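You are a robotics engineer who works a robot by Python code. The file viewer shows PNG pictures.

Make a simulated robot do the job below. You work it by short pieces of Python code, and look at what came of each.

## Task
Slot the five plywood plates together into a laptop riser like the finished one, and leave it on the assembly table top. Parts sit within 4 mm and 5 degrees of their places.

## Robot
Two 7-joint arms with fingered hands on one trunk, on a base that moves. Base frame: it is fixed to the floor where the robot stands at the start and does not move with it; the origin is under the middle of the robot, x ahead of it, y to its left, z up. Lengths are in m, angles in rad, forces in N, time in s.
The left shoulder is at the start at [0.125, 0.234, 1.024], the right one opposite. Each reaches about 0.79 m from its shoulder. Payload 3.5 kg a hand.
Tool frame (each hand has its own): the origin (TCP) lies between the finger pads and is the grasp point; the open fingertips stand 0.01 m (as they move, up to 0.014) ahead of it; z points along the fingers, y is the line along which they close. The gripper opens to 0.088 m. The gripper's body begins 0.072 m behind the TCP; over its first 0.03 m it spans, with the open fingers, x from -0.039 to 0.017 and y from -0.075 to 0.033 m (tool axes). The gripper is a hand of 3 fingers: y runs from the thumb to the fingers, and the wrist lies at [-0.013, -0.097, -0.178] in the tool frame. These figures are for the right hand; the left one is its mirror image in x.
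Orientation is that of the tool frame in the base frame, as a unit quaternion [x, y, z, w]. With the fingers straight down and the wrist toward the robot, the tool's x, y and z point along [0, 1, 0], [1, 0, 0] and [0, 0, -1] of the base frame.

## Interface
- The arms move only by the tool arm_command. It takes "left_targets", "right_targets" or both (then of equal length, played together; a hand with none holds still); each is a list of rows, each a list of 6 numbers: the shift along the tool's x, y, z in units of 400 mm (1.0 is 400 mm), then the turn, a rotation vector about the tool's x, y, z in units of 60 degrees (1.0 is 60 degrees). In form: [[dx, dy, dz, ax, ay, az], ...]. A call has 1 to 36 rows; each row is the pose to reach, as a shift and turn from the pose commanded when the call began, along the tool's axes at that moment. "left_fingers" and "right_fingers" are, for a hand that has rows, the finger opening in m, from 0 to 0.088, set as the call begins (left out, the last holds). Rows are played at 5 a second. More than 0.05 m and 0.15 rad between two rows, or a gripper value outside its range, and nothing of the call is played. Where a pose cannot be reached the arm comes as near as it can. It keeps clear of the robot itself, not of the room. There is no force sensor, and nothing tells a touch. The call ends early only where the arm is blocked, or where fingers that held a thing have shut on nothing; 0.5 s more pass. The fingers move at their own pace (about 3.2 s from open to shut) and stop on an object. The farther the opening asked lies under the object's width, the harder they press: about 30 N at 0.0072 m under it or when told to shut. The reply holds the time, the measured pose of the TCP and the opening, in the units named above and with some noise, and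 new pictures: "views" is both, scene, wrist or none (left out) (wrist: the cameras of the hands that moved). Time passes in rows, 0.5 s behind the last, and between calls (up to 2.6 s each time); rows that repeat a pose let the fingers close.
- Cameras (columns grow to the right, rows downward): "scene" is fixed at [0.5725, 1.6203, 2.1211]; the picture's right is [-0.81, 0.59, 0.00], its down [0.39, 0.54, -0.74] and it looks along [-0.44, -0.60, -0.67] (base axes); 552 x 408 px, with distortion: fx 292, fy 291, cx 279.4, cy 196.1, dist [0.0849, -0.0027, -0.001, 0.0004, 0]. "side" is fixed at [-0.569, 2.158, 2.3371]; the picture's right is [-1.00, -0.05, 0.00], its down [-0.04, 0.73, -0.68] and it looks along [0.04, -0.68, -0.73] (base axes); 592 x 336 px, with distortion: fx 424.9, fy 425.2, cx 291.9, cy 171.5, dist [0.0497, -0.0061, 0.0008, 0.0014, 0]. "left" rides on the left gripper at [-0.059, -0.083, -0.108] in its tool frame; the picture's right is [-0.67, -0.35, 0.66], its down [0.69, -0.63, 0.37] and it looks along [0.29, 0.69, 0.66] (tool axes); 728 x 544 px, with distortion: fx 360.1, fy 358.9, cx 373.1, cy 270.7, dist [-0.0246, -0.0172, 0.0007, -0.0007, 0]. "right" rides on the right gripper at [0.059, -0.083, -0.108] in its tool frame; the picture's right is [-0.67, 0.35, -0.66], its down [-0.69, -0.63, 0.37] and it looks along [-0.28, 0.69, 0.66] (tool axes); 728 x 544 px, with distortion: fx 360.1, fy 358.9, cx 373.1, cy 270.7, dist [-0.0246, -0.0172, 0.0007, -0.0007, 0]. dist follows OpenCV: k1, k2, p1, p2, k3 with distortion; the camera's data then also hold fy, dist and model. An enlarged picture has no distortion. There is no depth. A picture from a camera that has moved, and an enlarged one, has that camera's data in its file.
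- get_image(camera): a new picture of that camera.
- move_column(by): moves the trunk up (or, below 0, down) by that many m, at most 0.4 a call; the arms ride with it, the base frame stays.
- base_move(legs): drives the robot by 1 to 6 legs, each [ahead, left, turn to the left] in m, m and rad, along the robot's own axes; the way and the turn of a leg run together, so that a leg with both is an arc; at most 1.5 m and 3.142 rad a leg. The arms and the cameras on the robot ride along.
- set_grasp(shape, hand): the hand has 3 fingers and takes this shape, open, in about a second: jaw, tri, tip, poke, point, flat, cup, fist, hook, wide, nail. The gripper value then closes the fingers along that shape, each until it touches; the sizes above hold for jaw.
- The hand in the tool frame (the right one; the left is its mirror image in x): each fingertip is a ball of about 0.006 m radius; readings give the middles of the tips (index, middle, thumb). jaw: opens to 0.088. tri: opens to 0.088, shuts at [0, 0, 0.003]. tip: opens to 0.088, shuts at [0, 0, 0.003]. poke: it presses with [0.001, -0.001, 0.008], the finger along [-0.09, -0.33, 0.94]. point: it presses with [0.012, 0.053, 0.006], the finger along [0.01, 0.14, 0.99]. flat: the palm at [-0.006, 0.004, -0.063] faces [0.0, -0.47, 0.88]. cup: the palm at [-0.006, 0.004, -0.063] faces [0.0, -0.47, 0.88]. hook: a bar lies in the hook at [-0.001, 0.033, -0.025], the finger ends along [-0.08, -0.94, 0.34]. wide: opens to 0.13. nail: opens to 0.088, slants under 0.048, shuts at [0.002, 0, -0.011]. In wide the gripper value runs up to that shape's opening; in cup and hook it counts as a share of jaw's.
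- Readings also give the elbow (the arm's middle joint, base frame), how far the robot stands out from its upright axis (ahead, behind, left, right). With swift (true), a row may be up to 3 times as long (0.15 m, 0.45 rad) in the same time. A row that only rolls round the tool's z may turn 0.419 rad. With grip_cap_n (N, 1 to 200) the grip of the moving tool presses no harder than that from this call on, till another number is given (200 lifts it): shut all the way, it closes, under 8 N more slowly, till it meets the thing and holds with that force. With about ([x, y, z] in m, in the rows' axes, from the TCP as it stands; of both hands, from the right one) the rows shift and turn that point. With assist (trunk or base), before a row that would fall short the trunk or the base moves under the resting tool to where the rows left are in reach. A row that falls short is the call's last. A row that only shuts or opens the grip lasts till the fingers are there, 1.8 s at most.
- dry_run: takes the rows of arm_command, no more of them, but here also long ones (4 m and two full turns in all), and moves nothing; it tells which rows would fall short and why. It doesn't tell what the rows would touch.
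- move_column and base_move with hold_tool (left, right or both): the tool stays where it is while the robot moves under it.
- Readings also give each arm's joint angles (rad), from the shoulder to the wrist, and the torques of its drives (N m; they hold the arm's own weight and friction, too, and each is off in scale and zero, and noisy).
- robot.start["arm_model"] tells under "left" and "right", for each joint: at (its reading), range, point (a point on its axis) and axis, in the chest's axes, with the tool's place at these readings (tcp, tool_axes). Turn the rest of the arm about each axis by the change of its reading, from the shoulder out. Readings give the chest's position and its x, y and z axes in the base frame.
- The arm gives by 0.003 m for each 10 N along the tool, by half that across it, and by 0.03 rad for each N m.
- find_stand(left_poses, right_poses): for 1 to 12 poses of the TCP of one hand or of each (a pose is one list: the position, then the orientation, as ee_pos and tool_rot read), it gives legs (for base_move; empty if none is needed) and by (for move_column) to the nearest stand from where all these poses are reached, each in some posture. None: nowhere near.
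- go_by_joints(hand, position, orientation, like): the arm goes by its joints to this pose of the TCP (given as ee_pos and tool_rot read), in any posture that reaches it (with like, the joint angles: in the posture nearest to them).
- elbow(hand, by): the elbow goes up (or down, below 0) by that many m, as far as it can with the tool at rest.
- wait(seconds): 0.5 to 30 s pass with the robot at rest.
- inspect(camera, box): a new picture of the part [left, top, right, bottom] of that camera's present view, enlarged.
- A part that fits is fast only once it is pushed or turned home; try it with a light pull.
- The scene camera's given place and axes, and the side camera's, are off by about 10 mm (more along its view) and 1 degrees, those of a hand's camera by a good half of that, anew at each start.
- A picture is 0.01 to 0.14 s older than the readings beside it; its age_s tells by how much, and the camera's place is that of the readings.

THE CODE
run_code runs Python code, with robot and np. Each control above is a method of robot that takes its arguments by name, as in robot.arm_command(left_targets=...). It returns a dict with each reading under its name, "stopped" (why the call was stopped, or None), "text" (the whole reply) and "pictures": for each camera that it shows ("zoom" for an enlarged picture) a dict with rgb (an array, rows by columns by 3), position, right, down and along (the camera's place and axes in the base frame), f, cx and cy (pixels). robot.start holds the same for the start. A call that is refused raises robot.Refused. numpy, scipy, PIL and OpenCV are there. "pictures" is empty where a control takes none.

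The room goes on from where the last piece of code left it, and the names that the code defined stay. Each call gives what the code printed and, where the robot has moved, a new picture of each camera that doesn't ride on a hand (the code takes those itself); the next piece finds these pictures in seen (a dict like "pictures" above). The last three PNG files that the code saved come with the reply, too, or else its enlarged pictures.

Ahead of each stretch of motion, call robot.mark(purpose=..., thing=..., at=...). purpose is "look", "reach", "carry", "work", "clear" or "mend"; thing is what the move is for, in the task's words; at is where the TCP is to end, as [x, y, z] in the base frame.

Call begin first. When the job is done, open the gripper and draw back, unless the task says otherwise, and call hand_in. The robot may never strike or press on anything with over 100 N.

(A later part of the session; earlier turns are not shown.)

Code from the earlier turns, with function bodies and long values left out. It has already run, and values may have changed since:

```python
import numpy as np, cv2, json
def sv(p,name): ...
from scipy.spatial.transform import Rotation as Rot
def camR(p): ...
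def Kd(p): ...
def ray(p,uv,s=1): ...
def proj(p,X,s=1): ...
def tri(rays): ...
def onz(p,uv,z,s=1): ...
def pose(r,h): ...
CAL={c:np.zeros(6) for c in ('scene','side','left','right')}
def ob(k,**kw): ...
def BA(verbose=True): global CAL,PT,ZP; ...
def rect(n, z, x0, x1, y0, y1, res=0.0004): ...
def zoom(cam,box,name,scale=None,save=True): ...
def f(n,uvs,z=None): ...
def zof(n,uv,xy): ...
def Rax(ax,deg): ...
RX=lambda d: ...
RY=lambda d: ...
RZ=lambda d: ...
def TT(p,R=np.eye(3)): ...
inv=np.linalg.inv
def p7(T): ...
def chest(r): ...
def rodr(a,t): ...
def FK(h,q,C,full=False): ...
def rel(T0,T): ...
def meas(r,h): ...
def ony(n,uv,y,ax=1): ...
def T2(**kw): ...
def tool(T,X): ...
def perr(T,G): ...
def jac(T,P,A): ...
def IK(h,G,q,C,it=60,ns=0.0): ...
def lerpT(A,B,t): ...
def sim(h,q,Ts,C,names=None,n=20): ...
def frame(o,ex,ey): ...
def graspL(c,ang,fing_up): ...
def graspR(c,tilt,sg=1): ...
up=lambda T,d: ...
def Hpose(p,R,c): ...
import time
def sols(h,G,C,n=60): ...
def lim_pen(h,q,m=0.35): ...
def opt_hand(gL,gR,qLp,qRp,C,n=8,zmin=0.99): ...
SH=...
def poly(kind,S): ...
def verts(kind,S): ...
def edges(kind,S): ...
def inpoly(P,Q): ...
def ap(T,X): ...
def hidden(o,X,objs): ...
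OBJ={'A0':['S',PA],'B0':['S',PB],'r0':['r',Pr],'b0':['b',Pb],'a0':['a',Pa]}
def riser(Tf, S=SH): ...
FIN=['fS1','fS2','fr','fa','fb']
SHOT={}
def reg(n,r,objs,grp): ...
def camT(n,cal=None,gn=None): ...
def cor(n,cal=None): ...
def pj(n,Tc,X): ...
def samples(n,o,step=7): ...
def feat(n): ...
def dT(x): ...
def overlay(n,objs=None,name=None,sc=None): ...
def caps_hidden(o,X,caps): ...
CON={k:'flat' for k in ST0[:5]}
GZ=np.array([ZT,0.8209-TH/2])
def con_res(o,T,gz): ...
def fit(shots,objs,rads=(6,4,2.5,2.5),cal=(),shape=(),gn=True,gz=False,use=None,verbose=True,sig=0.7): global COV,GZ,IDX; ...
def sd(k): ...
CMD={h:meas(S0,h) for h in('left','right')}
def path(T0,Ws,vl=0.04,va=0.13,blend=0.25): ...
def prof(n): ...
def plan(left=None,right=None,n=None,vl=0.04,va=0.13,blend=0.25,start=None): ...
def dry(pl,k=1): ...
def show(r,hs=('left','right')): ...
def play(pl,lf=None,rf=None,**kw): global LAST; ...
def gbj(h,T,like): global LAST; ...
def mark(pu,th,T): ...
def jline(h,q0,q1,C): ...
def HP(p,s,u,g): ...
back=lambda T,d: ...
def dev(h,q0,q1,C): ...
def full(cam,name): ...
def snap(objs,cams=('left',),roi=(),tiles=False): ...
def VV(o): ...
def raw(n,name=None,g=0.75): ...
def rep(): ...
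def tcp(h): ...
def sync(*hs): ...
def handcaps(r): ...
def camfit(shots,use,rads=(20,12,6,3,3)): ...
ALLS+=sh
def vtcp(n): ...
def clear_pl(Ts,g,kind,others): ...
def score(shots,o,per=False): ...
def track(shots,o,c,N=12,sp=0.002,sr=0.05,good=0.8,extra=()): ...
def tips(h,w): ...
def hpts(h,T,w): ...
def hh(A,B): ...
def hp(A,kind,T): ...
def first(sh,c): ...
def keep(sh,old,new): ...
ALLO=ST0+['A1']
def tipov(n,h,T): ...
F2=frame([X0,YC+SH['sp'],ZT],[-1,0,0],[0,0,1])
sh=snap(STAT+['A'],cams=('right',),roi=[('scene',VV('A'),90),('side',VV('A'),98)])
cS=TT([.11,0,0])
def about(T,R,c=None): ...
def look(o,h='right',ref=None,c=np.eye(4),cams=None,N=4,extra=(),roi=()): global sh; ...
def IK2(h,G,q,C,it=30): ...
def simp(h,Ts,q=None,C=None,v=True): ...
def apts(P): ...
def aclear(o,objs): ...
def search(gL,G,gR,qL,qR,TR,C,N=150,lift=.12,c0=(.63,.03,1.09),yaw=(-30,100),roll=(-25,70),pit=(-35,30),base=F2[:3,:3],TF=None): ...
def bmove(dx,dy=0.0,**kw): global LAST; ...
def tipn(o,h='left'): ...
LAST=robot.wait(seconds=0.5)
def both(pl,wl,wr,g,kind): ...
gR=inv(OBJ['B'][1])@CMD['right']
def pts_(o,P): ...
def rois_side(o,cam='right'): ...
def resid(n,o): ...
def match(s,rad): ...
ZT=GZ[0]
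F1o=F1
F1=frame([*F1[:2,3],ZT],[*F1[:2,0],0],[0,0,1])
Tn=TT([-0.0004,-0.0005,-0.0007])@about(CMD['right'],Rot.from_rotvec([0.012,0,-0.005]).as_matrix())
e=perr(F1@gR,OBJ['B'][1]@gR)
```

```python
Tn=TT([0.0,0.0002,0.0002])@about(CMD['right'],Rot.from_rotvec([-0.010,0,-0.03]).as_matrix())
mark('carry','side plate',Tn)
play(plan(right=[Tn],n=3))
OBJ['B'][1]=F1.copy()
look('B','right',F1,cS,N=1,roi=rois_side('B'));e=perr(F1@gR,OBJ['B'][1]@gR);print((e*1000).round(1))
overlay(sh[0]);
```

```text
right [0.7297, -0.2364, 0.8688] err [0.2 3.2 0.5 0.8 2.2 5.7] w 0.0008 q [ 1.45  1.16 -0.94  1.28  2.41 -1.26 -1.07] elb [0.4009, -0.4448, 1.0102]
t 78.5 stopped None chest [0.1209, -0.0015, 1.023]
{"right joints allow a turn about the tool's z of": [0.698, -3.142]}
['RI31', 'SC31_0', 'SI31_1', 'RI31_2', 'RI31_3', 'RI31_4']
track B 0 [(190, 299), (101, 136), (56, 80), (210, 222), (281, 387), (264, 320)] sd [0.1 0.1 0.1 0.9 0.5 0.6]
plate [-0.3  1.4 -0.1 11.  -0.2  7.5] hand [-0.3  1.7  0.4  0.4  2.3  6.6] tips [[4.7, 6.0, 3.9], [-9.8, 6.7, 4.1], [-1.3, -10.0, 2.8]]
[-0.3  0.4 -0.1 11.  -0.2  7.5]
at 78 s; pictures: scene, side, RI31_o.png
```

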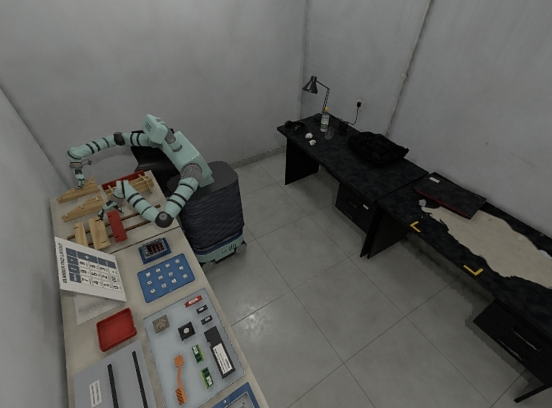

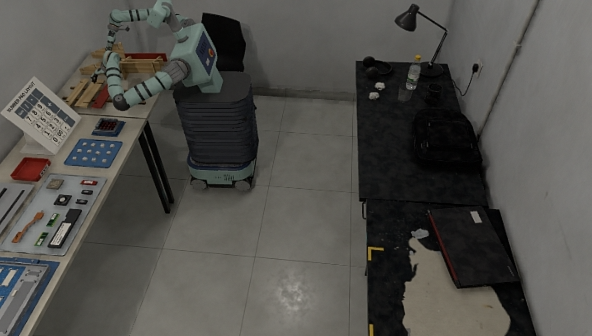

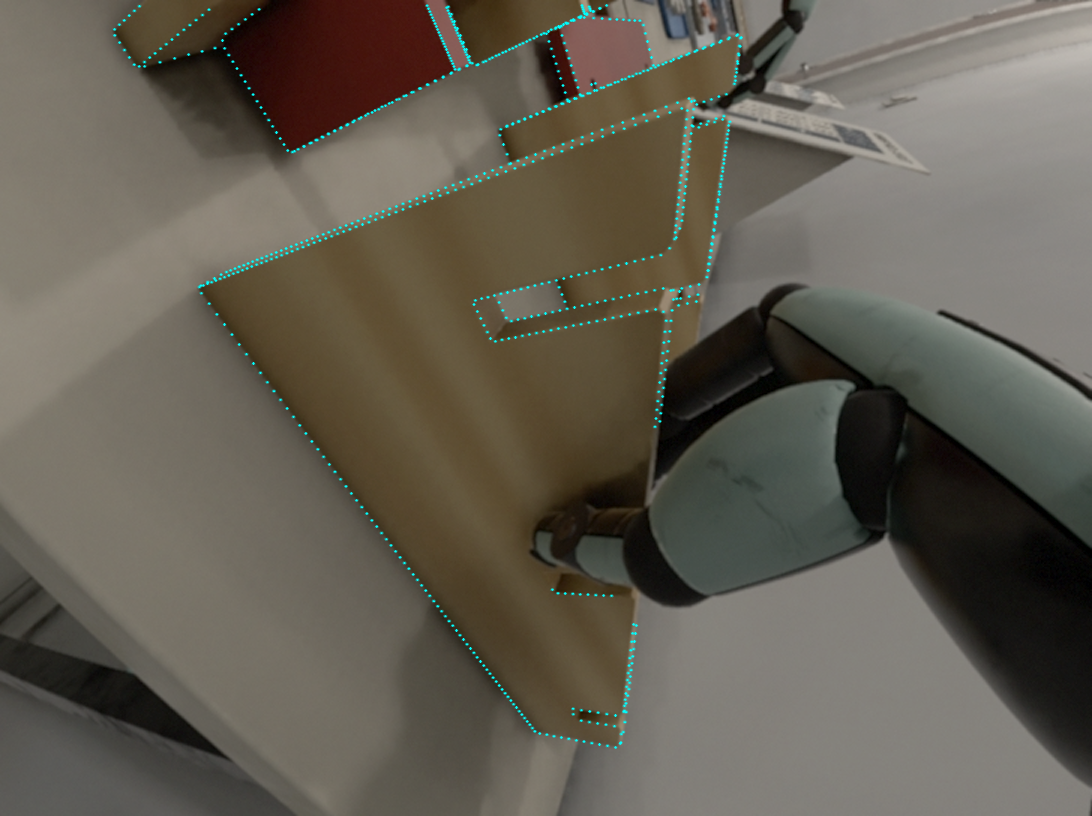

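```python
T0=CMD['right'];Tn=TT([0.0,-0.0014,0.0])@about(T0,Rot.from_rotvec([-0.004,0,-0.006]).as_matrix())
play({'right':[up(lerpT(T0,Tn,.4),.0008),up(Tn,.0008),Tn]})
OBJ['B'][1]=F1.copy()
look('B','right',F1,cS,N=1,roi=rois_side('B'));e=perr(F1@cS,OBJ['B'][1]@cS)
if np.abs(e[:3]).max()<.0012 and abs(e[3])<.03 and abs(e[5])<.02:
    mark('clear','side plate',back(CMD['right'],.06))
    play({'right':[CMD['right']]},rf=0.034)
    look('B','right',F1,cS,N=2,roi=rois_side('B'))
overlay(sh[0]);
```

```text
right [0.73, -0.2385, 0.8678] err [ 0.5  2.5 -0.5  6.4  2.5  3.9] w 0.0007 q [ 1.45  1.16 -0.94  1.28  2.41 -1.25 -1.07] elb [0.3994, -0.4424, 1.0087]
t 79.3 stopped None chest [0.1209, -0.0015, 1.023]
{"right joints allow a turn about the tool's z of": [0.698, -3.142]}
['RI32', 'SC32_0', 'SI32_1', 'RI32_2', 'RI32_3', 'RI32_4']
track B 0 [(185, 297), (95, 137), (56, 80), (221, 234), (289, 383), (272, 340)] sd [0.1 0.1 0.1 0.9 0.5 0.5]
plate [-0.4 -0.2 -0.1 20.5 -0.4 -2.2] hand [-0.3  1.3  0.5  5.5  3.9  1.9] tips [[4.7, 6.0, 3.9], [-9.8, 6.7, 4.1], [-1.3, -10.0, 2.8]]
right [0.7303, -0.2383, 0.8675] err [ 0.8  2.7 -0.8  6.4  2.5  3.9] w 0.0315 q [ 1.45  1.16 -0.94  1.28  2.41 -1.25 -1.07] elb [0.4023, -0.441, 1.0113]
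t 80.9 stopped None chest [0.1208, -0.0015, 1.023]
{"right joints allow a turn about the tool's z of": [0.698, -3.142]}
['RI33', 'SC33_0', 'SI33_1', 'RI33_2', 'RI33_3', 'RI33_4']
track B 1 [(157, 290), (105, 136), (52, 79), (217, 232), (240, 384), (231, 280)] sd [0.1 0.1 0.1 1.  0.5 0.6]
plate [-0.3 -0.3 -0.2  4.7 -0.2 -3.2] hand [-0.1  1.4  0.   5.4  3.7  2.1] tips [[4.5, 22.5, 3.6], [-9.5, 21.8, 3.5], [0.3, -23.9, 3.5]]
at 81 s; pictures: scene, side, RI33_o.png
```

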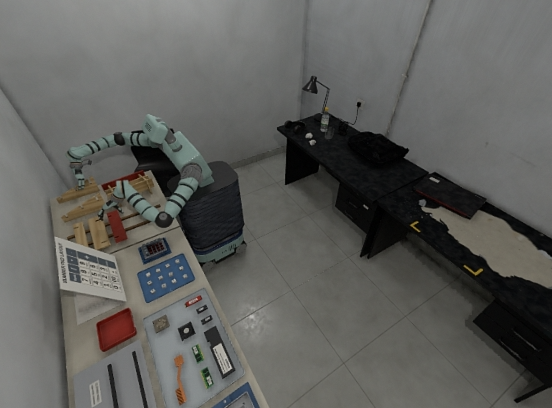

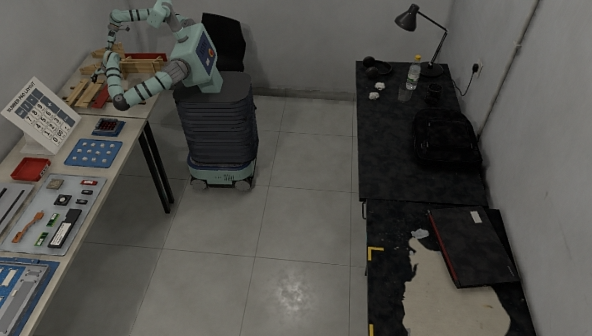

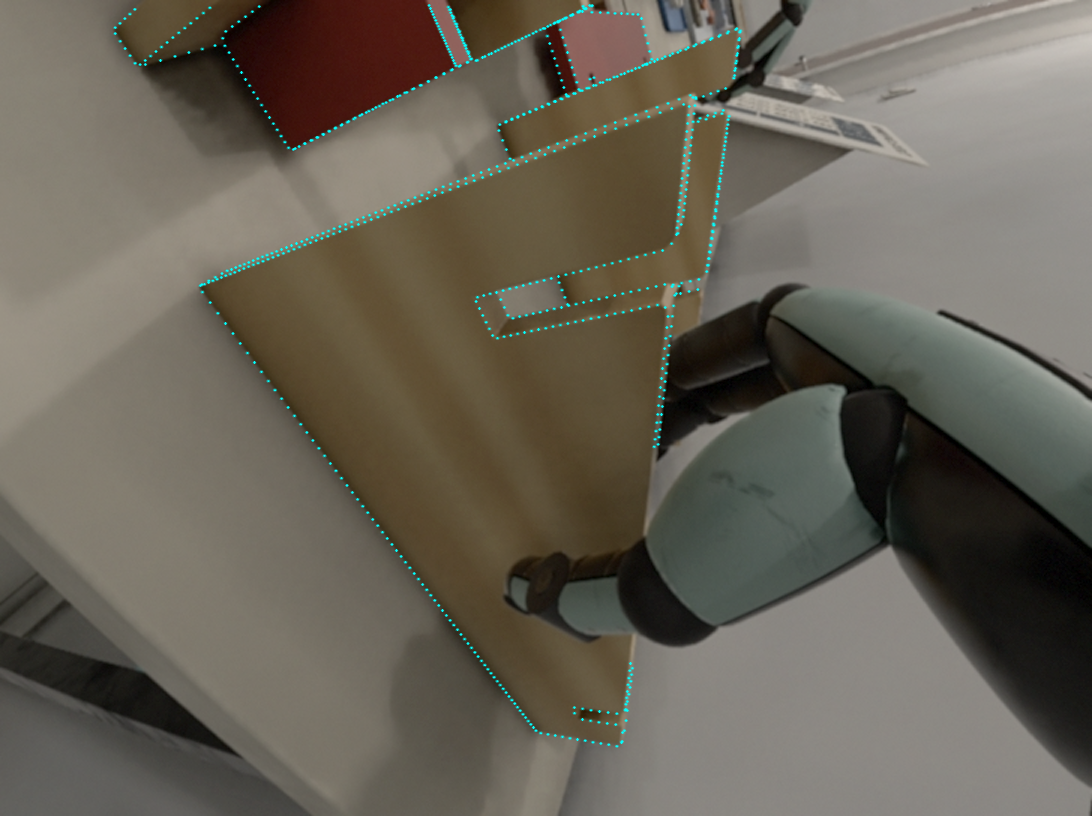

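```python
keep(sh,'B','SB');CON['SB']='stand';STAT=['b0','a0','SA','SB']+FIN
fit(sh,['SB'],verbose=False)
def home(k):
    i={'r':'1','a':'2','b':'3'}[k];c=[SH['s'+i],SH['b'+i]-SH['d'+k]+SH['H'+k]/2,0];a=ap(OBJ['SA'][1],c);b=ap(OBJ['SB'][1],c)
    return frame((a+b)/2,a-b,[0,0,1])
for k in 'rab':
    i={'r':'1','a':'2','b':'3'}[k];c=[SH['s'+i],0,0];print(k,home(k)[:3,3],home(k)[:3,0],np.linalg.norm(ap(OBJ['SA'][1],c)-ap(OBJ['SB'][1],c))-2*SH['sp'],'model z',OBJ['f'+k][1][2,3])
CMD['right']=vtcp(first(sh,'right'));CMD['left']=vtcp('LE27')
Pr=OBJ['r0'][1];gLr=graspL([-0.027,0.0005,0.0013],0,False)@TT([0,0,0],RX(-4));Gr=Pr@gLr
gRr=graspR([0.010,SH['Hr']/2-0.013,0.002],0)
print([[int(1000*hh(hpts('left',gLr,wl),hpts('right',back(gRr,d),wr))) for d in(.04,.02,0)] for wl,wr in((.055,.032),(.075,.005))])
qL=simp('left',plan(left=[Gr])['left'])['q']
t=time.time();out=search(gLr,Gr,gRr,qL,LAST['right_joint angles'],CMD['right'],chest(LAST),300,c0=(.69,.05,1.06),yaw=(-45,25),roll=(-10,35),pit=(-45,0),TF=home('r')@gRr);print(time.time()-t,len(out))
```

```text
r [ 0.8411 -0.1437  0.8374] [0.0047 1.     0.0002] 0.0006764324350499173 model z 0.8377189244562111
a [ 0.7561 -0.1433  0.8537] [0.0047 1.     0.0002] 0.0003927657868451895 model z 0.8537171943414655
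b [ 0.6712 -0.1429  0.872 ] [0.0047 1.     0.0003] 0.00010906516813638523 model z 0.8722693574903967
[[17, 6, 3], [16, 8, 2]]
l 2 [ 1.17  0.87 -0.71  2.    1.24 -1.89  1.65] {'err': 0.0, 'step': 0.137, 'ez': 0.907, 'wz': 0.989, 'marg': 0.508, 'q6': 1.888} [0.4  0.4  0.91] [0.53 0.15 0.99]
10.509798526763916 0
at 81 s; pictures: none, as the robot has not moved
```

```python
gLr=graspL([-0.029,0.0005,0.0013],0,False)@TT([0,0,0],RX(-4)@RY(2));Gr=Pr@gLr
gRr=graspR([0.014,SH['Hr']/2-0.013,0.002],3)
print([[int(1000*hh(hpts('left',gLr,wl),hpts('right',back(gRr,d),wr))) for d in(.04,.02,0)] for wl,wr in((.055,.032),(.075,.005))])
print('batten',ap(inv(Pr),[onz(cor('LE27'),uv,GZ[1]-.0045,1.5) for uv in[(803,630),(925,814),(845,597),(700,408),(667,438)]]))
def elbow_q(h,q,z,C=None):
    C=chest(LAST) if C is None else C;q=np.array(q,float);G=FK(h,q,C)
    for i in range(200):
        T,P,A=FK(h,q,C,True)
        if P[3,2]>=z: break
        n=np.linalg.svd(jac(T,P,A))[2][-1];n*=np.sign(FK(h,q+n*1e-3,C,True)[1][3,2]-P[3,2]);q=IK2(h,G,q+n*.03,C)[0]
    return q
qL=simp('left',plan(left=[Gr])['left'],elbow_q('left',LAST['left_joint angles'],1.09))['q']
t=time.time();out=search(gLr,Gr,gRr,qL,LAST['right_joint angles'],CMD['right'],chest(LAST),300,c0=(.69,.05,1.06),yaw=(-45,25),roll=(-10,35),pit=(-45,0),TF=home('r')@gRr);print(time.time()-t,len(out))
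```

```text
[[25, 15, 11], [24, 16, 11]]
batten [[-0.0439  0.0303 -0.0045]
 [-0.0435  0.0776 -0.0045]
 [-0.0589  0.0297 -0.0045]
 [-0.0603 -0.054  -0.0045]
 [-0.0428 -0.0541 -0.0045]]
l 2 [ 1.76  1.1  -1.49  2.02  1.25 -1.43  1.88] {'err': 0.0, 'step': 0.112, 'ez': 1.057, 'wz': 0.989, 'marg': 0.497, 'q6': 1.43} [0.43 0.4  1.06] [0.53 0.15 0.99]
42.1 [ 0.66 -0.02  1.1 ] [-21.  22. -42.] up [-0.73 -0.02  0.69] 
    15 [ 2.11  0.9  -1.21  1.28  2.48 -1.41  2.02] 0.12 0.13 16 [ 2.06  1.01 -1.16  2.06  1.16 -1.23  0.84] 0.27
42.3 [0.72 0.01 0.99] [-21.  20. -40.] up [-0.69 -0.02  0.73] 
    16 [ 1.88  0.79 -1.17  1.06  2.42 -1.36  1.8 ] 0.12 0.15 15 [ 1.81  0.85 -1.19  1.87  0.91 -1.06  0.72] 0.31
43.2 [0.68 0.04 1.  ] [-23.  13. -36.] up [-0.61  0.06  0.79] 
    17 [ 1.82  0.97 -1.17  1.27  2.58 -1.36  1.82] 0.12 0.15 16 [ 2.02  0.76 -1.31  1.87  1.15 -1.23  0.86] 0.26
43.3 [0.69 0.   1.02] [-23.  19. -30.] up [-0.57 -0.07  0.82] 
    18 [ 1.98  0.83 -1.23  1.13  2.57 -1.52  2.01] 0.12 0.14 15 [ 1.96  0.94 -1.22  1.93  1.19 -1.06  0.77] 0.28
43.4 [0.71 0.03 1.  ] [-26.  32. -36.] up [-0.71 -0.14  0.69] 
    14 [ 1.99  0.81 -1.27  1.05  2.44 -1.56  1.83] 0.12 0.19 15 [ 1.74  0.76 -1.14  1.89  0.67 -1.14  1.03] 0.4
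43.7 [0.68 0.03 1.13] [-20.  19. -45.] up [-0.74  0.03  0.67] 
    16 [ 2.1   0.97 -1.19  1.19  2.59 -1.46  1.91] 0.12 0.14 17 [ 2.19  0.86 -1.23  1.86  1.23 -1.25  0.77] 0.23
20.740304708480835 238
at 81 s; pictures: none, as the robot has not moved
```

```python
def Hof(p,an,gL): return TT(p,RZ(an[0])@RX(an[1])@RY(an[2])@F2[:3,:3])@TT(-gL[:3,3])
def lpath(G,H,gL,lift=.11,k=.3):
    U=up(G,lift);return [U,TT(lerpT(U,H@gL,1-k)[:3,3],lerpT(U,H@gL,k)[:3,:3]),H@gL]
Hr=Hof([.69,.03,1.08],(-21,15,-35),gLr)
plL=plan(left=lpath(Gr,Hr,gLr,.14),start={'left':Gr},vl=.03,va=.11);simp('left',plL['left'],qL);clear_pl(plL['left'],gLr,'r',FIN+['SA','b0'])
Wr=back(Hr@gRr,.095)
pl=plan(left=[Gr],right=[up(back(CMD['right'],.05),.06),Wr],vl=.035);o=simp('right',pl['right']);print(aclear(o,FIN))
c1=[int(1000*min(hp(hpts('right',T,.032),*OBJ[b]) for b in('SA','SB'))) for T in pl['right']];c2=min(hp(hpts('right',Wr,.034),'r',T@inv(gLr)) for T in plL['left']);c3=min(hh(hpts('right',Wr,.034),hpts('left',T,.055)) for T in plL['left']);print(c1,c2,c3)
assert min(c1)>=6 and c2>.025 and c3>.025
mark('reach','red plate',Gr)
LAST=robot.elbow(hand='left',by=0.14);show(LAST,['left']);assert dry(pl)
play(pl,lf=0.072)
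OBJ['r']=['r',Pr.copy()]
look('r','left',Pr,N=1,roi=[('scene',np.r_[VV('SA'),VV('SB')],90)]);tipn('r')
overlay(sh[-1]);
```

```text
l 20 [ 2.04  0.92 -1.22  1.11  2.67 -1.52  1.95] {'err': 0.0, 'step': 0.13, 'ez': 1.062, 'wz': 0.999, 'marg': 0.189, 'q6': 1.43} [0.45 0.34 1.12] [0.68 0.19 1.21]
clear [26, 35, 42, 42, 42, 58, 85, 109, 131, 146, 155, 152, 151, 151, 151, 141, 130, 117, 109, 106]
minz [21, 44, 73, 102, 127, 146, 160, 169, 173, 175, 172, 167, 163, 160, 158, 158, 159, 162, 165, 166] maxx 0.781 maxy 0.294
r 16 [ 2.33  0.89 -1.2   1.84  1.6  -1.31  0.74] {'err': 0.0, 'step': 0.179, 'ez': 1.012, 'wz': 1.04, 'marg': 0.634, 'q6': 1.083} [ 0.42 -0.31  1.2 ] [ 0.45 -0.04  1.26]
0.12678083068557244
[9, 10, 32, 52, 68, 82, 100, 123, 126, 137, 148, 162, 181, 203, 220, 225] 0.0725812932017453 -0.024705712585525008
Traceback (most recent call last):
  File "code74", line 10, in <module>
    assert min(c1)>=6 and c2>.025 and c3>.025
           ^^^^^^^^^^^^^^^^^^^^^^^^^^^^^^^^^^
AssertionError
at 81 s; pictures: none, as the robot has not moved
```

```python
for off in(.04,.07,.10):
    Wr=TT(-off*Hr[:3,2])@back(Hr@gRr,.095);print(off,[int(1000*hh(hpts('right',Wr,.034),hpts('left',T,.055))) for T in plL['left']])
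Wr=TT(-.09*Hr[:3,2])@back(Hr@gRr,.09)
pl=plan(left=[Gr],right=[up(back(CMD['right'],.05),.06),Wr],vl=.035);o=simp('right',pl['right']);print(aclear(o,FIN))
c1=[int(1000*min(hp(hpts('right',T,.032),*OBJ[b]) for b in('SA','SB'))) for T in pl['right']];c2=min(hp(hpts('right',Wr,.034),'r',T@inv(gLr)) for T in plL['left']);c3=min(hh(hpts('right',Wr,.034),hpts('left',T,.055)) for T in plL['left']);print(c1,c2,c3)
assert min(c1)>=6 and c2>.025 and c3>.025
mark('reach','red plate',Gr)
LAST=robot.elbow(hand='left',by=0.14);show(LAST,['left']);assert dry(pl)
play(pl,lf=0.072)
OBJ['r']=['r',Pr.copy()]
look('r','left',Pr,N=1,roi=[('scene',np.r_[VV('SA'),VV('SB')],90)]);tipn('r')
overlay(sh[-1]);
```

```text
0.04 [127, 109, 88, 71, 51, 32, -1, -29, -17, 6, 24, 38, 51, 63, 70, 70, 70, 70, 70, 70]
0.07 [134, 118, 100, 84, 64, 33, 0, -15, -5, 15, 35, 51, 66, 80, 80, 79, 78, 78, 79, 79]
0.1 [146, 132, 117, 96, 70, 43, 20, 12, 18, 36, 55, 71, 87, 99, 97, 95, 95, 95, 95, 95]
r 14 [ 2.21  1.17 -1.11  2.14  1.62 -1.31  0.74] {'err': 0.0, 'step': 0.223, 'ez': 1.012, 'wz': 1.04, 'marg': 0.37, 'q6': 1.046} [ 0.4  -0.4   1.17] [ 0.42 -0.12  1.23]
0.12681390408187654
[9, 10, 32, 52, 67, 78, 94, 118, 133, 145, 163, 179, 193, 198] 0.08928914090548015 0.0015210817768230127
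Traceback (most recent call last):
  File "code75", line 7, in <module>
    assert min(c1)>=6 and c2>.025 and c3>.025
           ^^^^^^^^^^^^^^^^^^^^^^^^^^^^^^^^^^
AssertionError
at 81 s; pictures: none, as the robot has not moved
```

```python
Wr=back(Hr@gRr,.085);R1=up(back(CMD['right'],.05),.06);R2=lerpT(R1,Wr,.12)
pl=plan(left=[Gr],right=[R1,R2],vl=.03);o=simp('right',pl['right'])
pl2=plan(left=lpath(Gr,Hr,gLr,.12,.4),right=[Wr],start={'left':Gr,'right':R2},vl=.03,va=.11);simp('right',pl2['right'],o['q']);simp('left',pl2['left'],qL);clear_pl(pl2['left'],gLr,'r',FIN+['SA','b0'])
c1=[int(1000*min(hp(hpts('right',T,.032),*OBJ[b]) for b in('SA','SB'))) for T in pl['right']+pl2['right']]
c2=min(hp(hpts('right',b,.034),'r',a@inv(gLr)) for a,b in zip(pl2['left'],pl2['right']));c3=min(hh(hpts('right',b,.034),hpts('left',a,.055)) for a,b in zip(pl2['left'],pl2['right']));print(c1,c2,c3)
assert min(c1)>=6 and c2>.025 and c3>.035
mark('reach','red plate',Gr)
LAST=robot.elbow(hand='left',by=0.14);show(LAST,['left']);assert dry(pl)
play(pl,lf=0.072)
OBJ['r']=['r',Pr.copy()]
look('r','left',Pr,N=1,roi=[('scene',np.r_[VV('SA'),VV('SB')],90)]);tipn('r')
overlay(sh[-1]);
```

```text
r 8 [ 1.67  1.27 -0.95  1.47  2.41 -1.3  -0.74] {'err': 0.0, 'step': 0.068, 'ez': 1.01, 'wz': 1.037, 'marg': 0.455, 'q6': 1.255} [ 0.39 -0.45  1.07] [ 0.63 -0.32  1.15]
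r 20 [ 2.3   0.88 -1.19  1.84  1.58 -1.31  0.73] {'err': 0.0, 'step': 0.094, 'ez': 1.068, 'wz': 1.152, 'marg': 0.665, 'q6': 1.079} [ 0.43 -0.31  1.19] [ 0.46 -0.04  1.25]
l 20 [ 2.04  0.92 -1.23  1.11  2.68 -1.51  1.95] {'err': 0.0, 'step': 0.103, 'ez': 1.062, 'wz': 0.998, 'marg': 0.186, 'q6': 1.43} [0.45 0.34 1.12] [0.68 0.19 1.21]
clear [26, 34, 42, 41, 40, 51, 72, 93, 110, 126, 130, 133, 136, 139, 144, 139, 128, 117, 108, 106]
minz [20, 42, 71, 96, 115, 128, 135, 137, 140, 142, 143, 143, 144, 144, 146, 149, 153, 159, 164, 166] maxx 0.781 maxy 0.294
[10, 9, 19, 38, 57, 66, 71, 73, 75, 81, 90, 100, 112, 121, 121, 124, 129, 135, 140, 146, 153, 161, 171, 181, 193, 205, 214, 217] 0.021102111361032273 0.03599585405495291
Traceback (most recent call last):
  File "code76", line 7, in <module>
    assert min(c1)>=6 and c2>.025 and c3>.035
           ^^^^^^^^^^^^^^^^^^^^^^^^^^^^^^^^^^
AssertionError
at 81 s; pictures: none, as the robot has not moved
```

```python
mark('reach','red plate',Gr)
LAST=robot.elbow(hand='left',by=0.14);show(LAST,['left']);assert dry(pl)
play(pl,lf=0.072)
OBJ['r']=['r',Pr.copy()]
look('r','left',Pr,N=1,roi=[('scene',np.r_[VV('SA'),VV('SB')],90)]);tipn('r')
overlay(sh[-1]);
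```

```text
left [0.6376, 0.1334, 0.8787] err [ 0.1 -2.   2.  -1.5 -1.  -1.5] w 0.0895 q [ 1.84  1.17 -1.38  2.05  1.44 -1.49  1.82] elb [0.4167, 0.4172, 1.0802]
t 82.2 stopped None chest [0.1206, -0.0007, 1.0214]
dry 8 every row is in reach
left [0.6391, 0.1327, 0.8189] err [ 0.7 -0.8  0.5 -6.3 -1.1 -2.6] w 0.0739 q [ 1.73  1.1  -1.42  2.03  1.27 -1.48  1.87] elb [0.4232, 0.4105, 1.0484]
right [0.6964, -0.2069, 0.9926] err [ 0.2  1.2 -0.9 -6.9  0.3  4.3] w 0.0315 q [ 1.68  1.29 -0.94  1.49  2.41 -1.31 -0.73] elb [0.388, -0.4526, 1.0658]
t 84.9 stopped None chest [0.1219, -0.0001, 1.022]
{"left joints allow a turn about the tool's z of": [2.618, -0.873], "right joints allow a turn about the tool's z of": [2.618, -1.222]}
['LE34', 'SC34_0', 'SI34_1', 'SC34_2']
track r 0 [(143, 162), (66, 86), (57, 61), (23, 35)] sd [0.2 0.2 0.2 4.3 1.5 1.5]
plate [-0.5 -0.   0.   1.5 -6.1  2.5] hand [ 0.5 -0.2 -0.5 -6.1  0.6 -3.1] tips [[-5.0, 41.9, 3.6], [9.0, 42.2, 2.7], [-0.1, -42.2, 2.9]]
tips on plate [[-34.2, -42.5, -0.2], [-20.3, -42.8, 1.1], [-28.9, 41.5, -4.7]] 0.0739
at 85 s; pictures: scene, side, SC34_2_o.png
```

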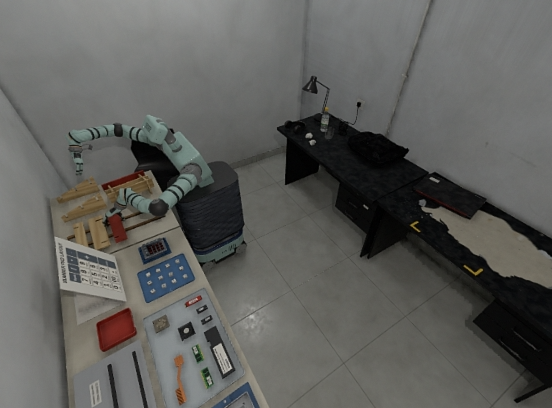

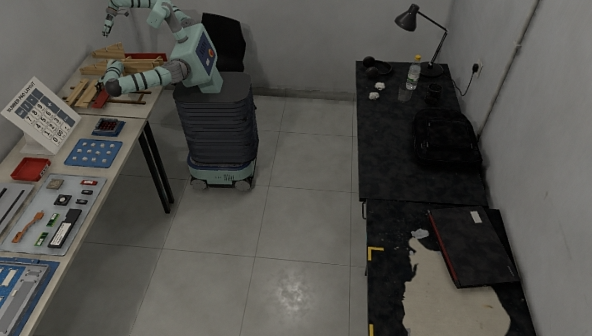

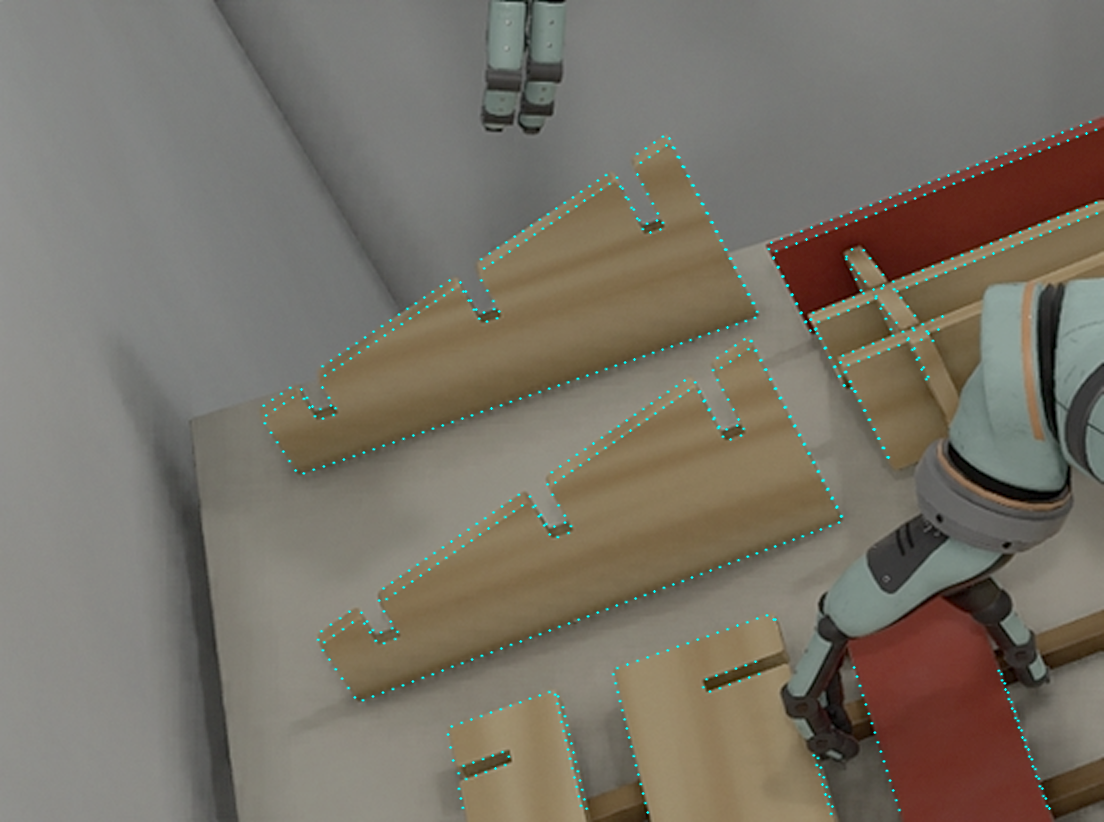

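```python
ALLS.append(sh[-1]);SHOT[sh[-1]]['objs']=STAT+['r0']
play({'left':[Gr]*4},lf=0.045,grip_cap_n=25)
mark('carry','red plate',Hr@gLr)
play({'left':[up(Gr,d) for d in(.002,.007,.014,.02)]})
OBJ['r']=['r',CMD['left']@inv(gLr)];E=OBJ['r'][1].copy()
look('r','left',E,gLr);tipn('r')
gL=inv(OBJ['r'][1])@CMD['left']
Wr=back(Hr@gRr,.105)
pl2=plan(left=lpath(Gr,Hr,gLr,.12,.4),right=[Wr],vl=.03,va=.11);dry(pl2);clear_pl(pl2['left'],gL,'r',FIN+['SA','b0'])
c2=min(hp(hpts('right',b,.034),'r',a@inv(gL)) for a,b in zip(pl2['left'],pl2['right']));c3=min(hh(hpts('right',b,.034),hpts('left',a,.055)) for a,b in zip(pl2['left'],pl2['right']));print(c2,c3)
overlay(sh[0]);
```

```text
left [0.6391, 0.133, 0.8191] err [ 0.7 -0.5  0.7 -6.3 -1.1 -2.6] w 0.05 q [ 1.73  1.1  -1.42  2.03  1.27 -1.48  1.87] elb [0.4232, 0.4105, 1.0484]
t 86.5 stopped None chest [0.1219, -0.0, 1.022]
{"left joints allow a turn about the tool's z of": [2.618, -0.873]}
left [0.6391, 0.1336, 0.8399] err [ 0.7  0.1  1.5 -7.8 -2.5 -2.7] w 0.0472 q [ 1.79  1.12 -1.43  2.04  1.33 -1.48  1.86] elb [0.4225, 0.4092, 1.0634]
t 87.8 stopped None chest [0.1216, -0.0001, 1.0225]
{"left joints allow a turn about the tool's z of": [2.618, -1.571]}
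['LE35', 'SC35_0', 'SI35_1']
track r 0 [(134, 161), (59, 78), (56, 61)] sd [0.2 0.2 0.2 4.7 1.8 1.8]
plate [ -0.9   0.2   0.5 -78.3 -11.5   5.3] hand [ 0.6  0.1  0.3 -7.3 -0.1 -2. ] tips [[-5.1, 30.2, 3.2], [10.2, 30.7, 3.1], [0.0, -34.0, 3.1]]
tips on plate [[-34.2, -31.4, -1.0], [-19.0, -32.0, 0.8], [-28.4, 32.7, -3.8]] 0.0472
dry 19 every row is in reach
clear [29, 42, 42, 41, 53, 74, 96, 115, 119, 123, 127, 131, 136, 142, 131, 120, 107, 99, 96]
minz [28, 51, 79, 102, 116, 123, 126, 129, 132, 134, 135, 136, 138, 140, 144, 150, 157, 162, 165] maxx 0.783 maxy 0.293
0.0303522860226748 0.04993805542795687
at 88 s; pictures: scene, side, LE35_o.png
```

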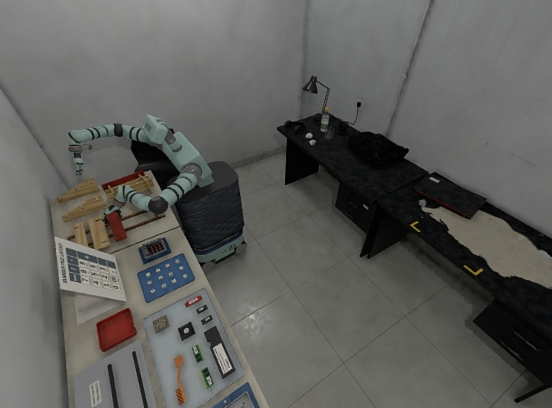

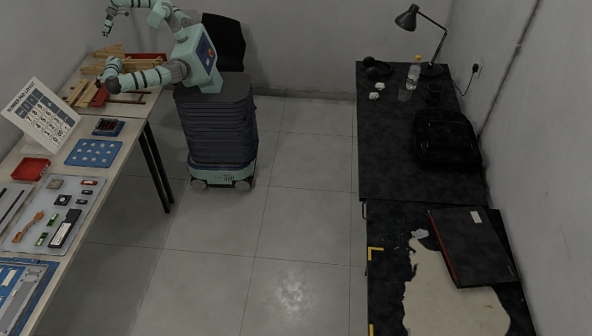

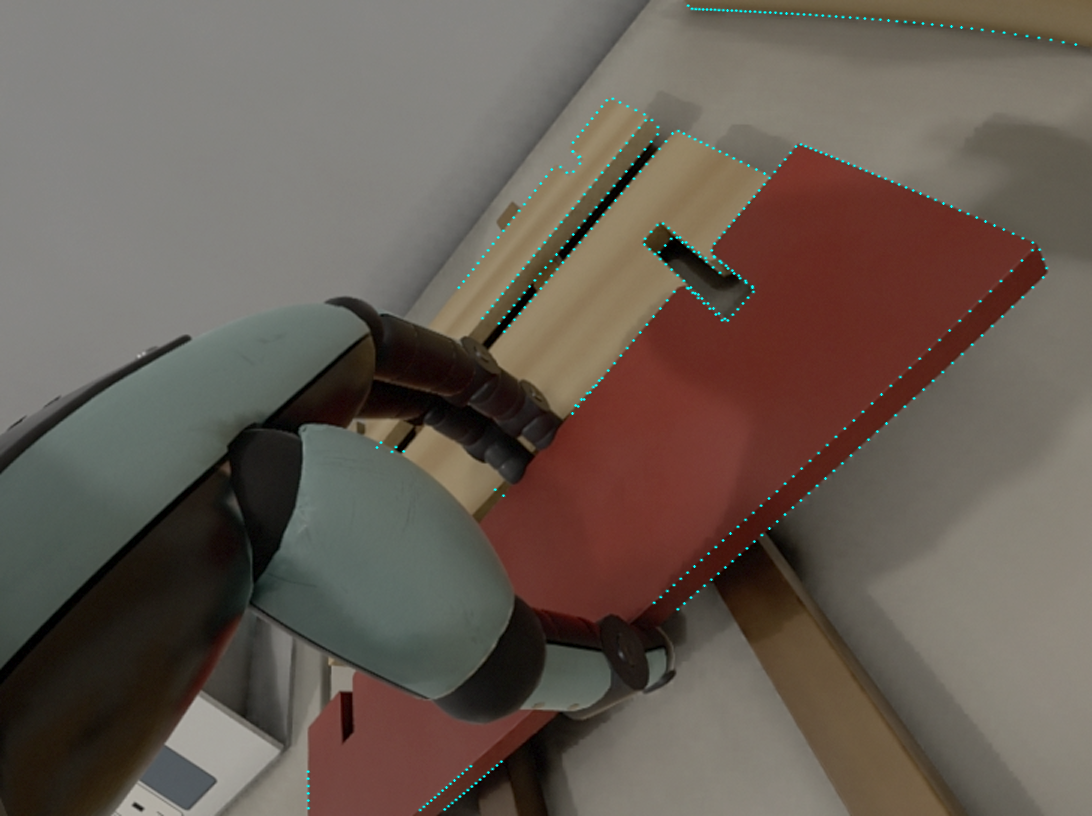

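```python
play(pl2)
OBJ['r']=['r',CMD['left']@inv(gL)];E=OBJ['r'][1].copy()
look('r','left',E,gL,cams=('left','right'),N=6,roi=[('right',VV('r'),120),('left',np.r_[VV('SA'),VV('SB')],120)]);tipn('r')
print((perr(CMD['right'],vtcp(first(sh,'right')))*1000).round(1))
CMD['right']=lerpT(CMD['right'],vtcp(first(sh,'right')),.8)
GR=OBJ['r'][1]@gRr;E=OBJ['r'][1].copy()
pl=plan(right=[back(GR,.05),GR],vl=0.025);assert dry(pl)
print([int(1000*hh(hpts('left',CMD['left'],.055),hpts('right',T,.03))) for T in pl['right']],[int(1000*hp(hpts('right',T,.03),*OBJ['r'])) for T in pl['right']])
overlay(first(sh,'right'));overlay(first(sh,'left'));
```

```text
left [0.6905, 0.0289, 1.0809] err [ 0.5 -1.1  0.9 -3.5 -0.5  2.1] w 0.0501 q [ 2.    0.91 -1.12  1.13  2.61 -1.56  2.02] elb [0.4506, 0.3382, 1.111]
right [0.581, 0.0531, 1.1461] err [-1.3  0.6 -2.3 -7.9  0.9  7.1] w 0.0315 q [ 2.37  0.9  -1.19  1.86  1.64 -1.33  0.74] elb [0.4183, -0.3132, 1.2044]
t 92.8 stopped None chest [0.1211, 0.0003, 1.0218]
{"left joints allow a turn about the tool's z of": [2.443, -0.524], "right joints allow a turn about the tool's z of": [1.745, -1.745]}
['LE36', 'RI36', 'SC36_0', 'SI36_1', 'RI36_2', 'LE36_3']
track r 0 [(139, 165), (134, 174), (30, 32), (47, 48), (260, 334), (102, 166)] sd [0.1 0.1 0.1 1.5 0.6 1. ]
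plate [  0.1  -2.2   1.8  14.7  -0.9 -20.7] hand [ 0.5 -1.7  1.5 -3.5  0.4  3.6] tips [[-5.1, 30.2, 3.2], [10.2, 30.7, 3.1], [0.0, -34.0, 3.1]]
tips on plate [[-34.1, -31.2, -0.6], [-18.8, -31.8, 0.8], [-28.5, 32.9, -3.6]] 0.0501
[-2.8  0.2 -3.2 -6.   0.4  6.1]
dry 7 every row is in reach
[61, 54, 39, 27, 16, 13, 12] [72, 56, 37, 19, 6, 6, 6]
at 93 s; pictures: scene, side, RI36_o.png, LE36_o.png
```

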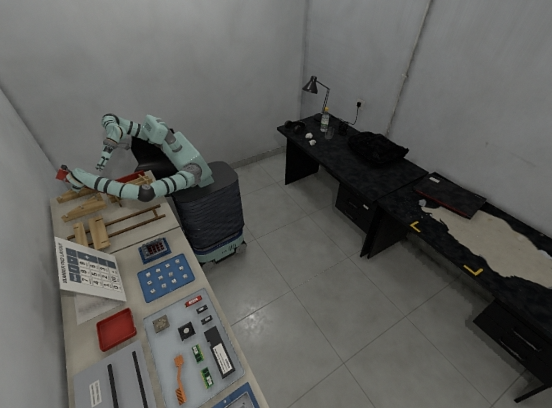

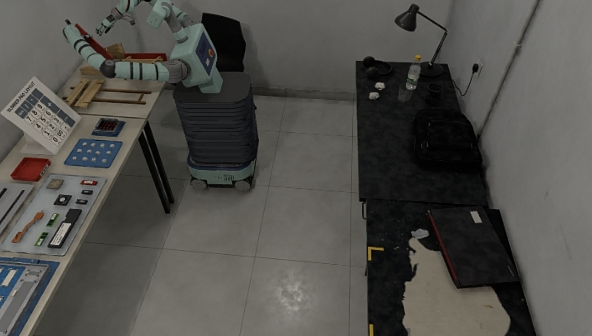

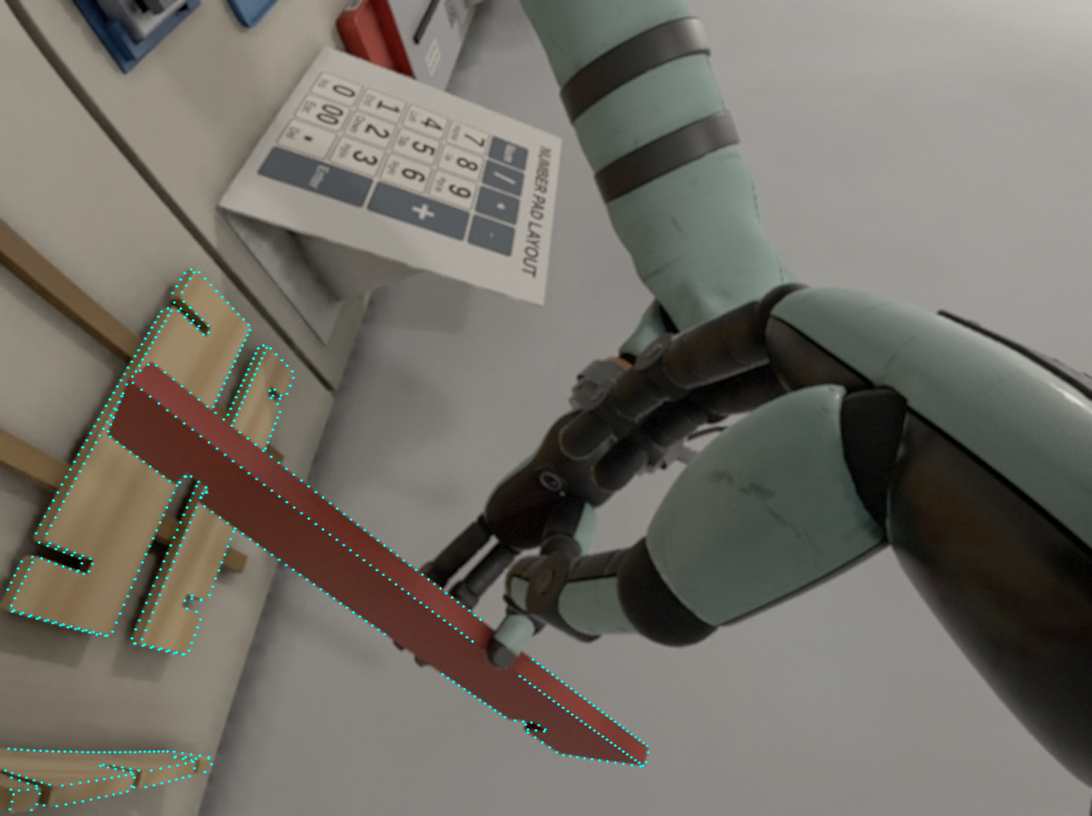

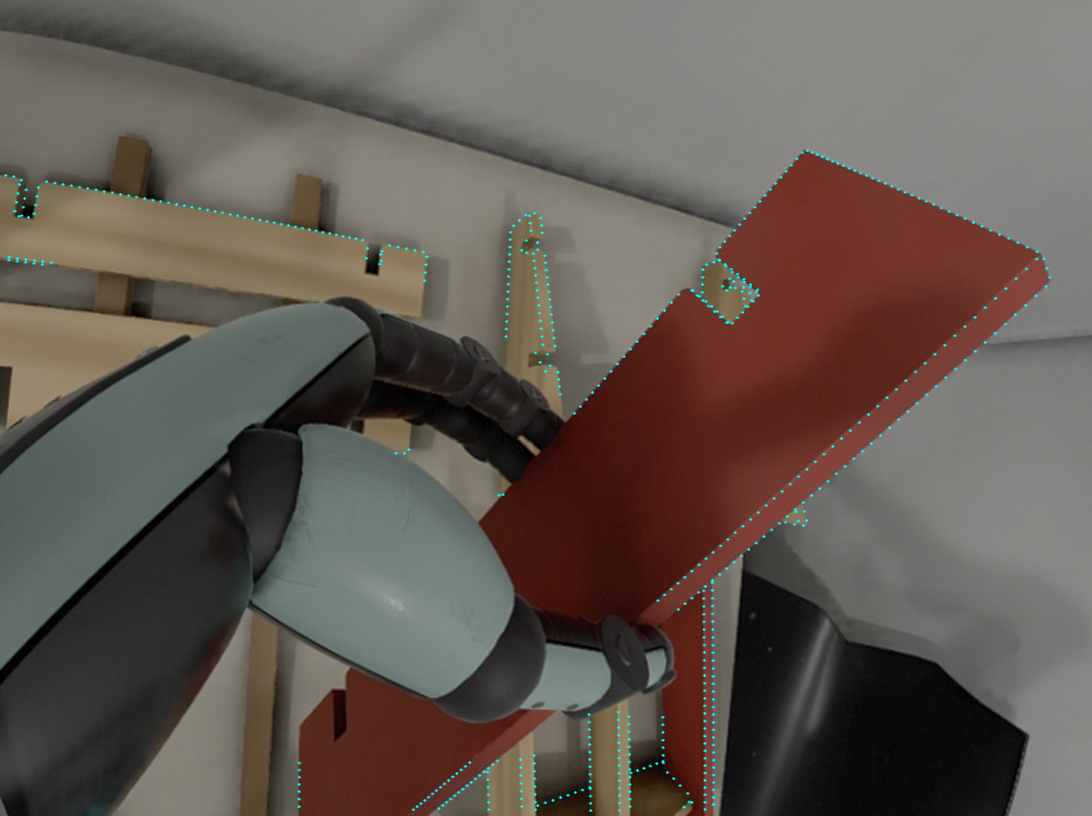

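```python
keep(sh,'r','r2')
mark('reach','red plate',GR)
play(pl,rf=0.03)
r=play({'right':[GR]*3},rf=0.0,grip_cap_n=18)
ft=np.array(r['right_fingertips']);gap=ft[:2,1].mean()-ft[2,1];print('gap',gap)
look('r','right',E,gRr,cams=('left','right'),N=2);tipn('r','right')
tp=ap(inv(OBJ['r'][1])@vtcp(first(sh,'right')),ft)
assert gap>0.0145 and tp[:,1].max()<SH['Hr']/2-.008 and tp[2,2]<-.006 and tp[:2,2].min()>.004
mark('clear','red plate',back(CMD['left'],.06))
play({'left':[CMD['left']]},lf=0.082)
look('r','right',E,gRr,cams=('left','right'),N=6);tipn('r','right');tipn('r')
gR=inv(OBJ['r'][1])@CMD['right']
overlay(first(sh,'right'));
```

```text
right [0.649, 0.0459, 1.0716] err [ 0.   0.5  1.   0.9 -7.9 -6.9] w 0.0293 q [ 2.13  0.88 -1.21  1.81  1.41 -1.15  0.58] elb [0.447, -0.3192, 1.1407]
t 94.6 stopped None chest [0.1214, 0.0003, 1.0218]
{"right joints allow a turn about the tool's z of": [1.571, -2.269]}
right [0.6508, 0.0443, 1.0699] err [ 1.8 -1.1 -0.7 -0.3 -7.4 -9.4] w 0.0028 q [ 2.13  0.88 -1.21  1.81  1.4  -1.15  0.58] elb [0.4455, -0.3243, 1.1424]
t 96.3 stopped None chest [0.1214, 0.0004, 1.0217]
{"right joints allow a turn about the tool's z of": [1.571, -2.269]}
gap 0.01545
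['RI37', 'LE37', 'SC37_0', 'SI37_1']
track r 0 [(186, 239), (125, 139), (26, 28), (33, 34)] sd [0.1 0.2 0.2 2.5 0.9 1.1]
plate [ -0.6  -0.3  -0.9 -33.1  -8.8  31.4] hand [ 0.9 -1.2 -0.2  1.9 -8.2 -9.9] tips [[10.9, 3.3, 2.6], [-8.8, 5.4, 2.5], [1.4, -11.1, 3.4]]
tips on plate [[22.8, 12.3, 5.6], [3.0, 13.4, 6.6], [14.0, 11.9, -9.3]] 0.0028
left [0.6919, 0.0299, 1.0806] err [ 1.9 -0.1  0.6 -3.5 -0.5  2.1] w 0.0809 q [ 2.    0.91 -1.12  1.13  2.61 -1.56  2.02] elb [0.448, 0.3417, 1.1113]
t 97.8 stopped None chest [0.1214, 0.0003, 1.0217]
{"left joints allow a turn about the tool's z of": [2.443, -0.524]}
['RI38', 'LE38', 'SC38_0', 'SI38_1']
track r 0 [(217, 255), (140, 154), (27, 30), (31, 32)] sd [0.2 0.2 0.2 2.5 1.  1.1]
plate [  1.3   1.1   0.6   2.6  21.  -50.3] hand [ 0.5 -0.7 -0.   2.1 -6.8 -7.6] tips [[5.3, 6.6, 3.3], [-8.4, 6.1, 3.1], [0.2, -10.1, 2.2]]
tips on plate [[19.4, 12.3, 6.4], [5.8, 13.4, 6.4], [13.8, 13.1, -10.1]] 0.0029
tips on plate [[-33.0, -45.8, 1.7], [-20.5, -46.7, 2.8], [-28.1, 47.1, -3.3]] 0.0809
at 98 s; pictures: scene, side, RI38_o.png
```

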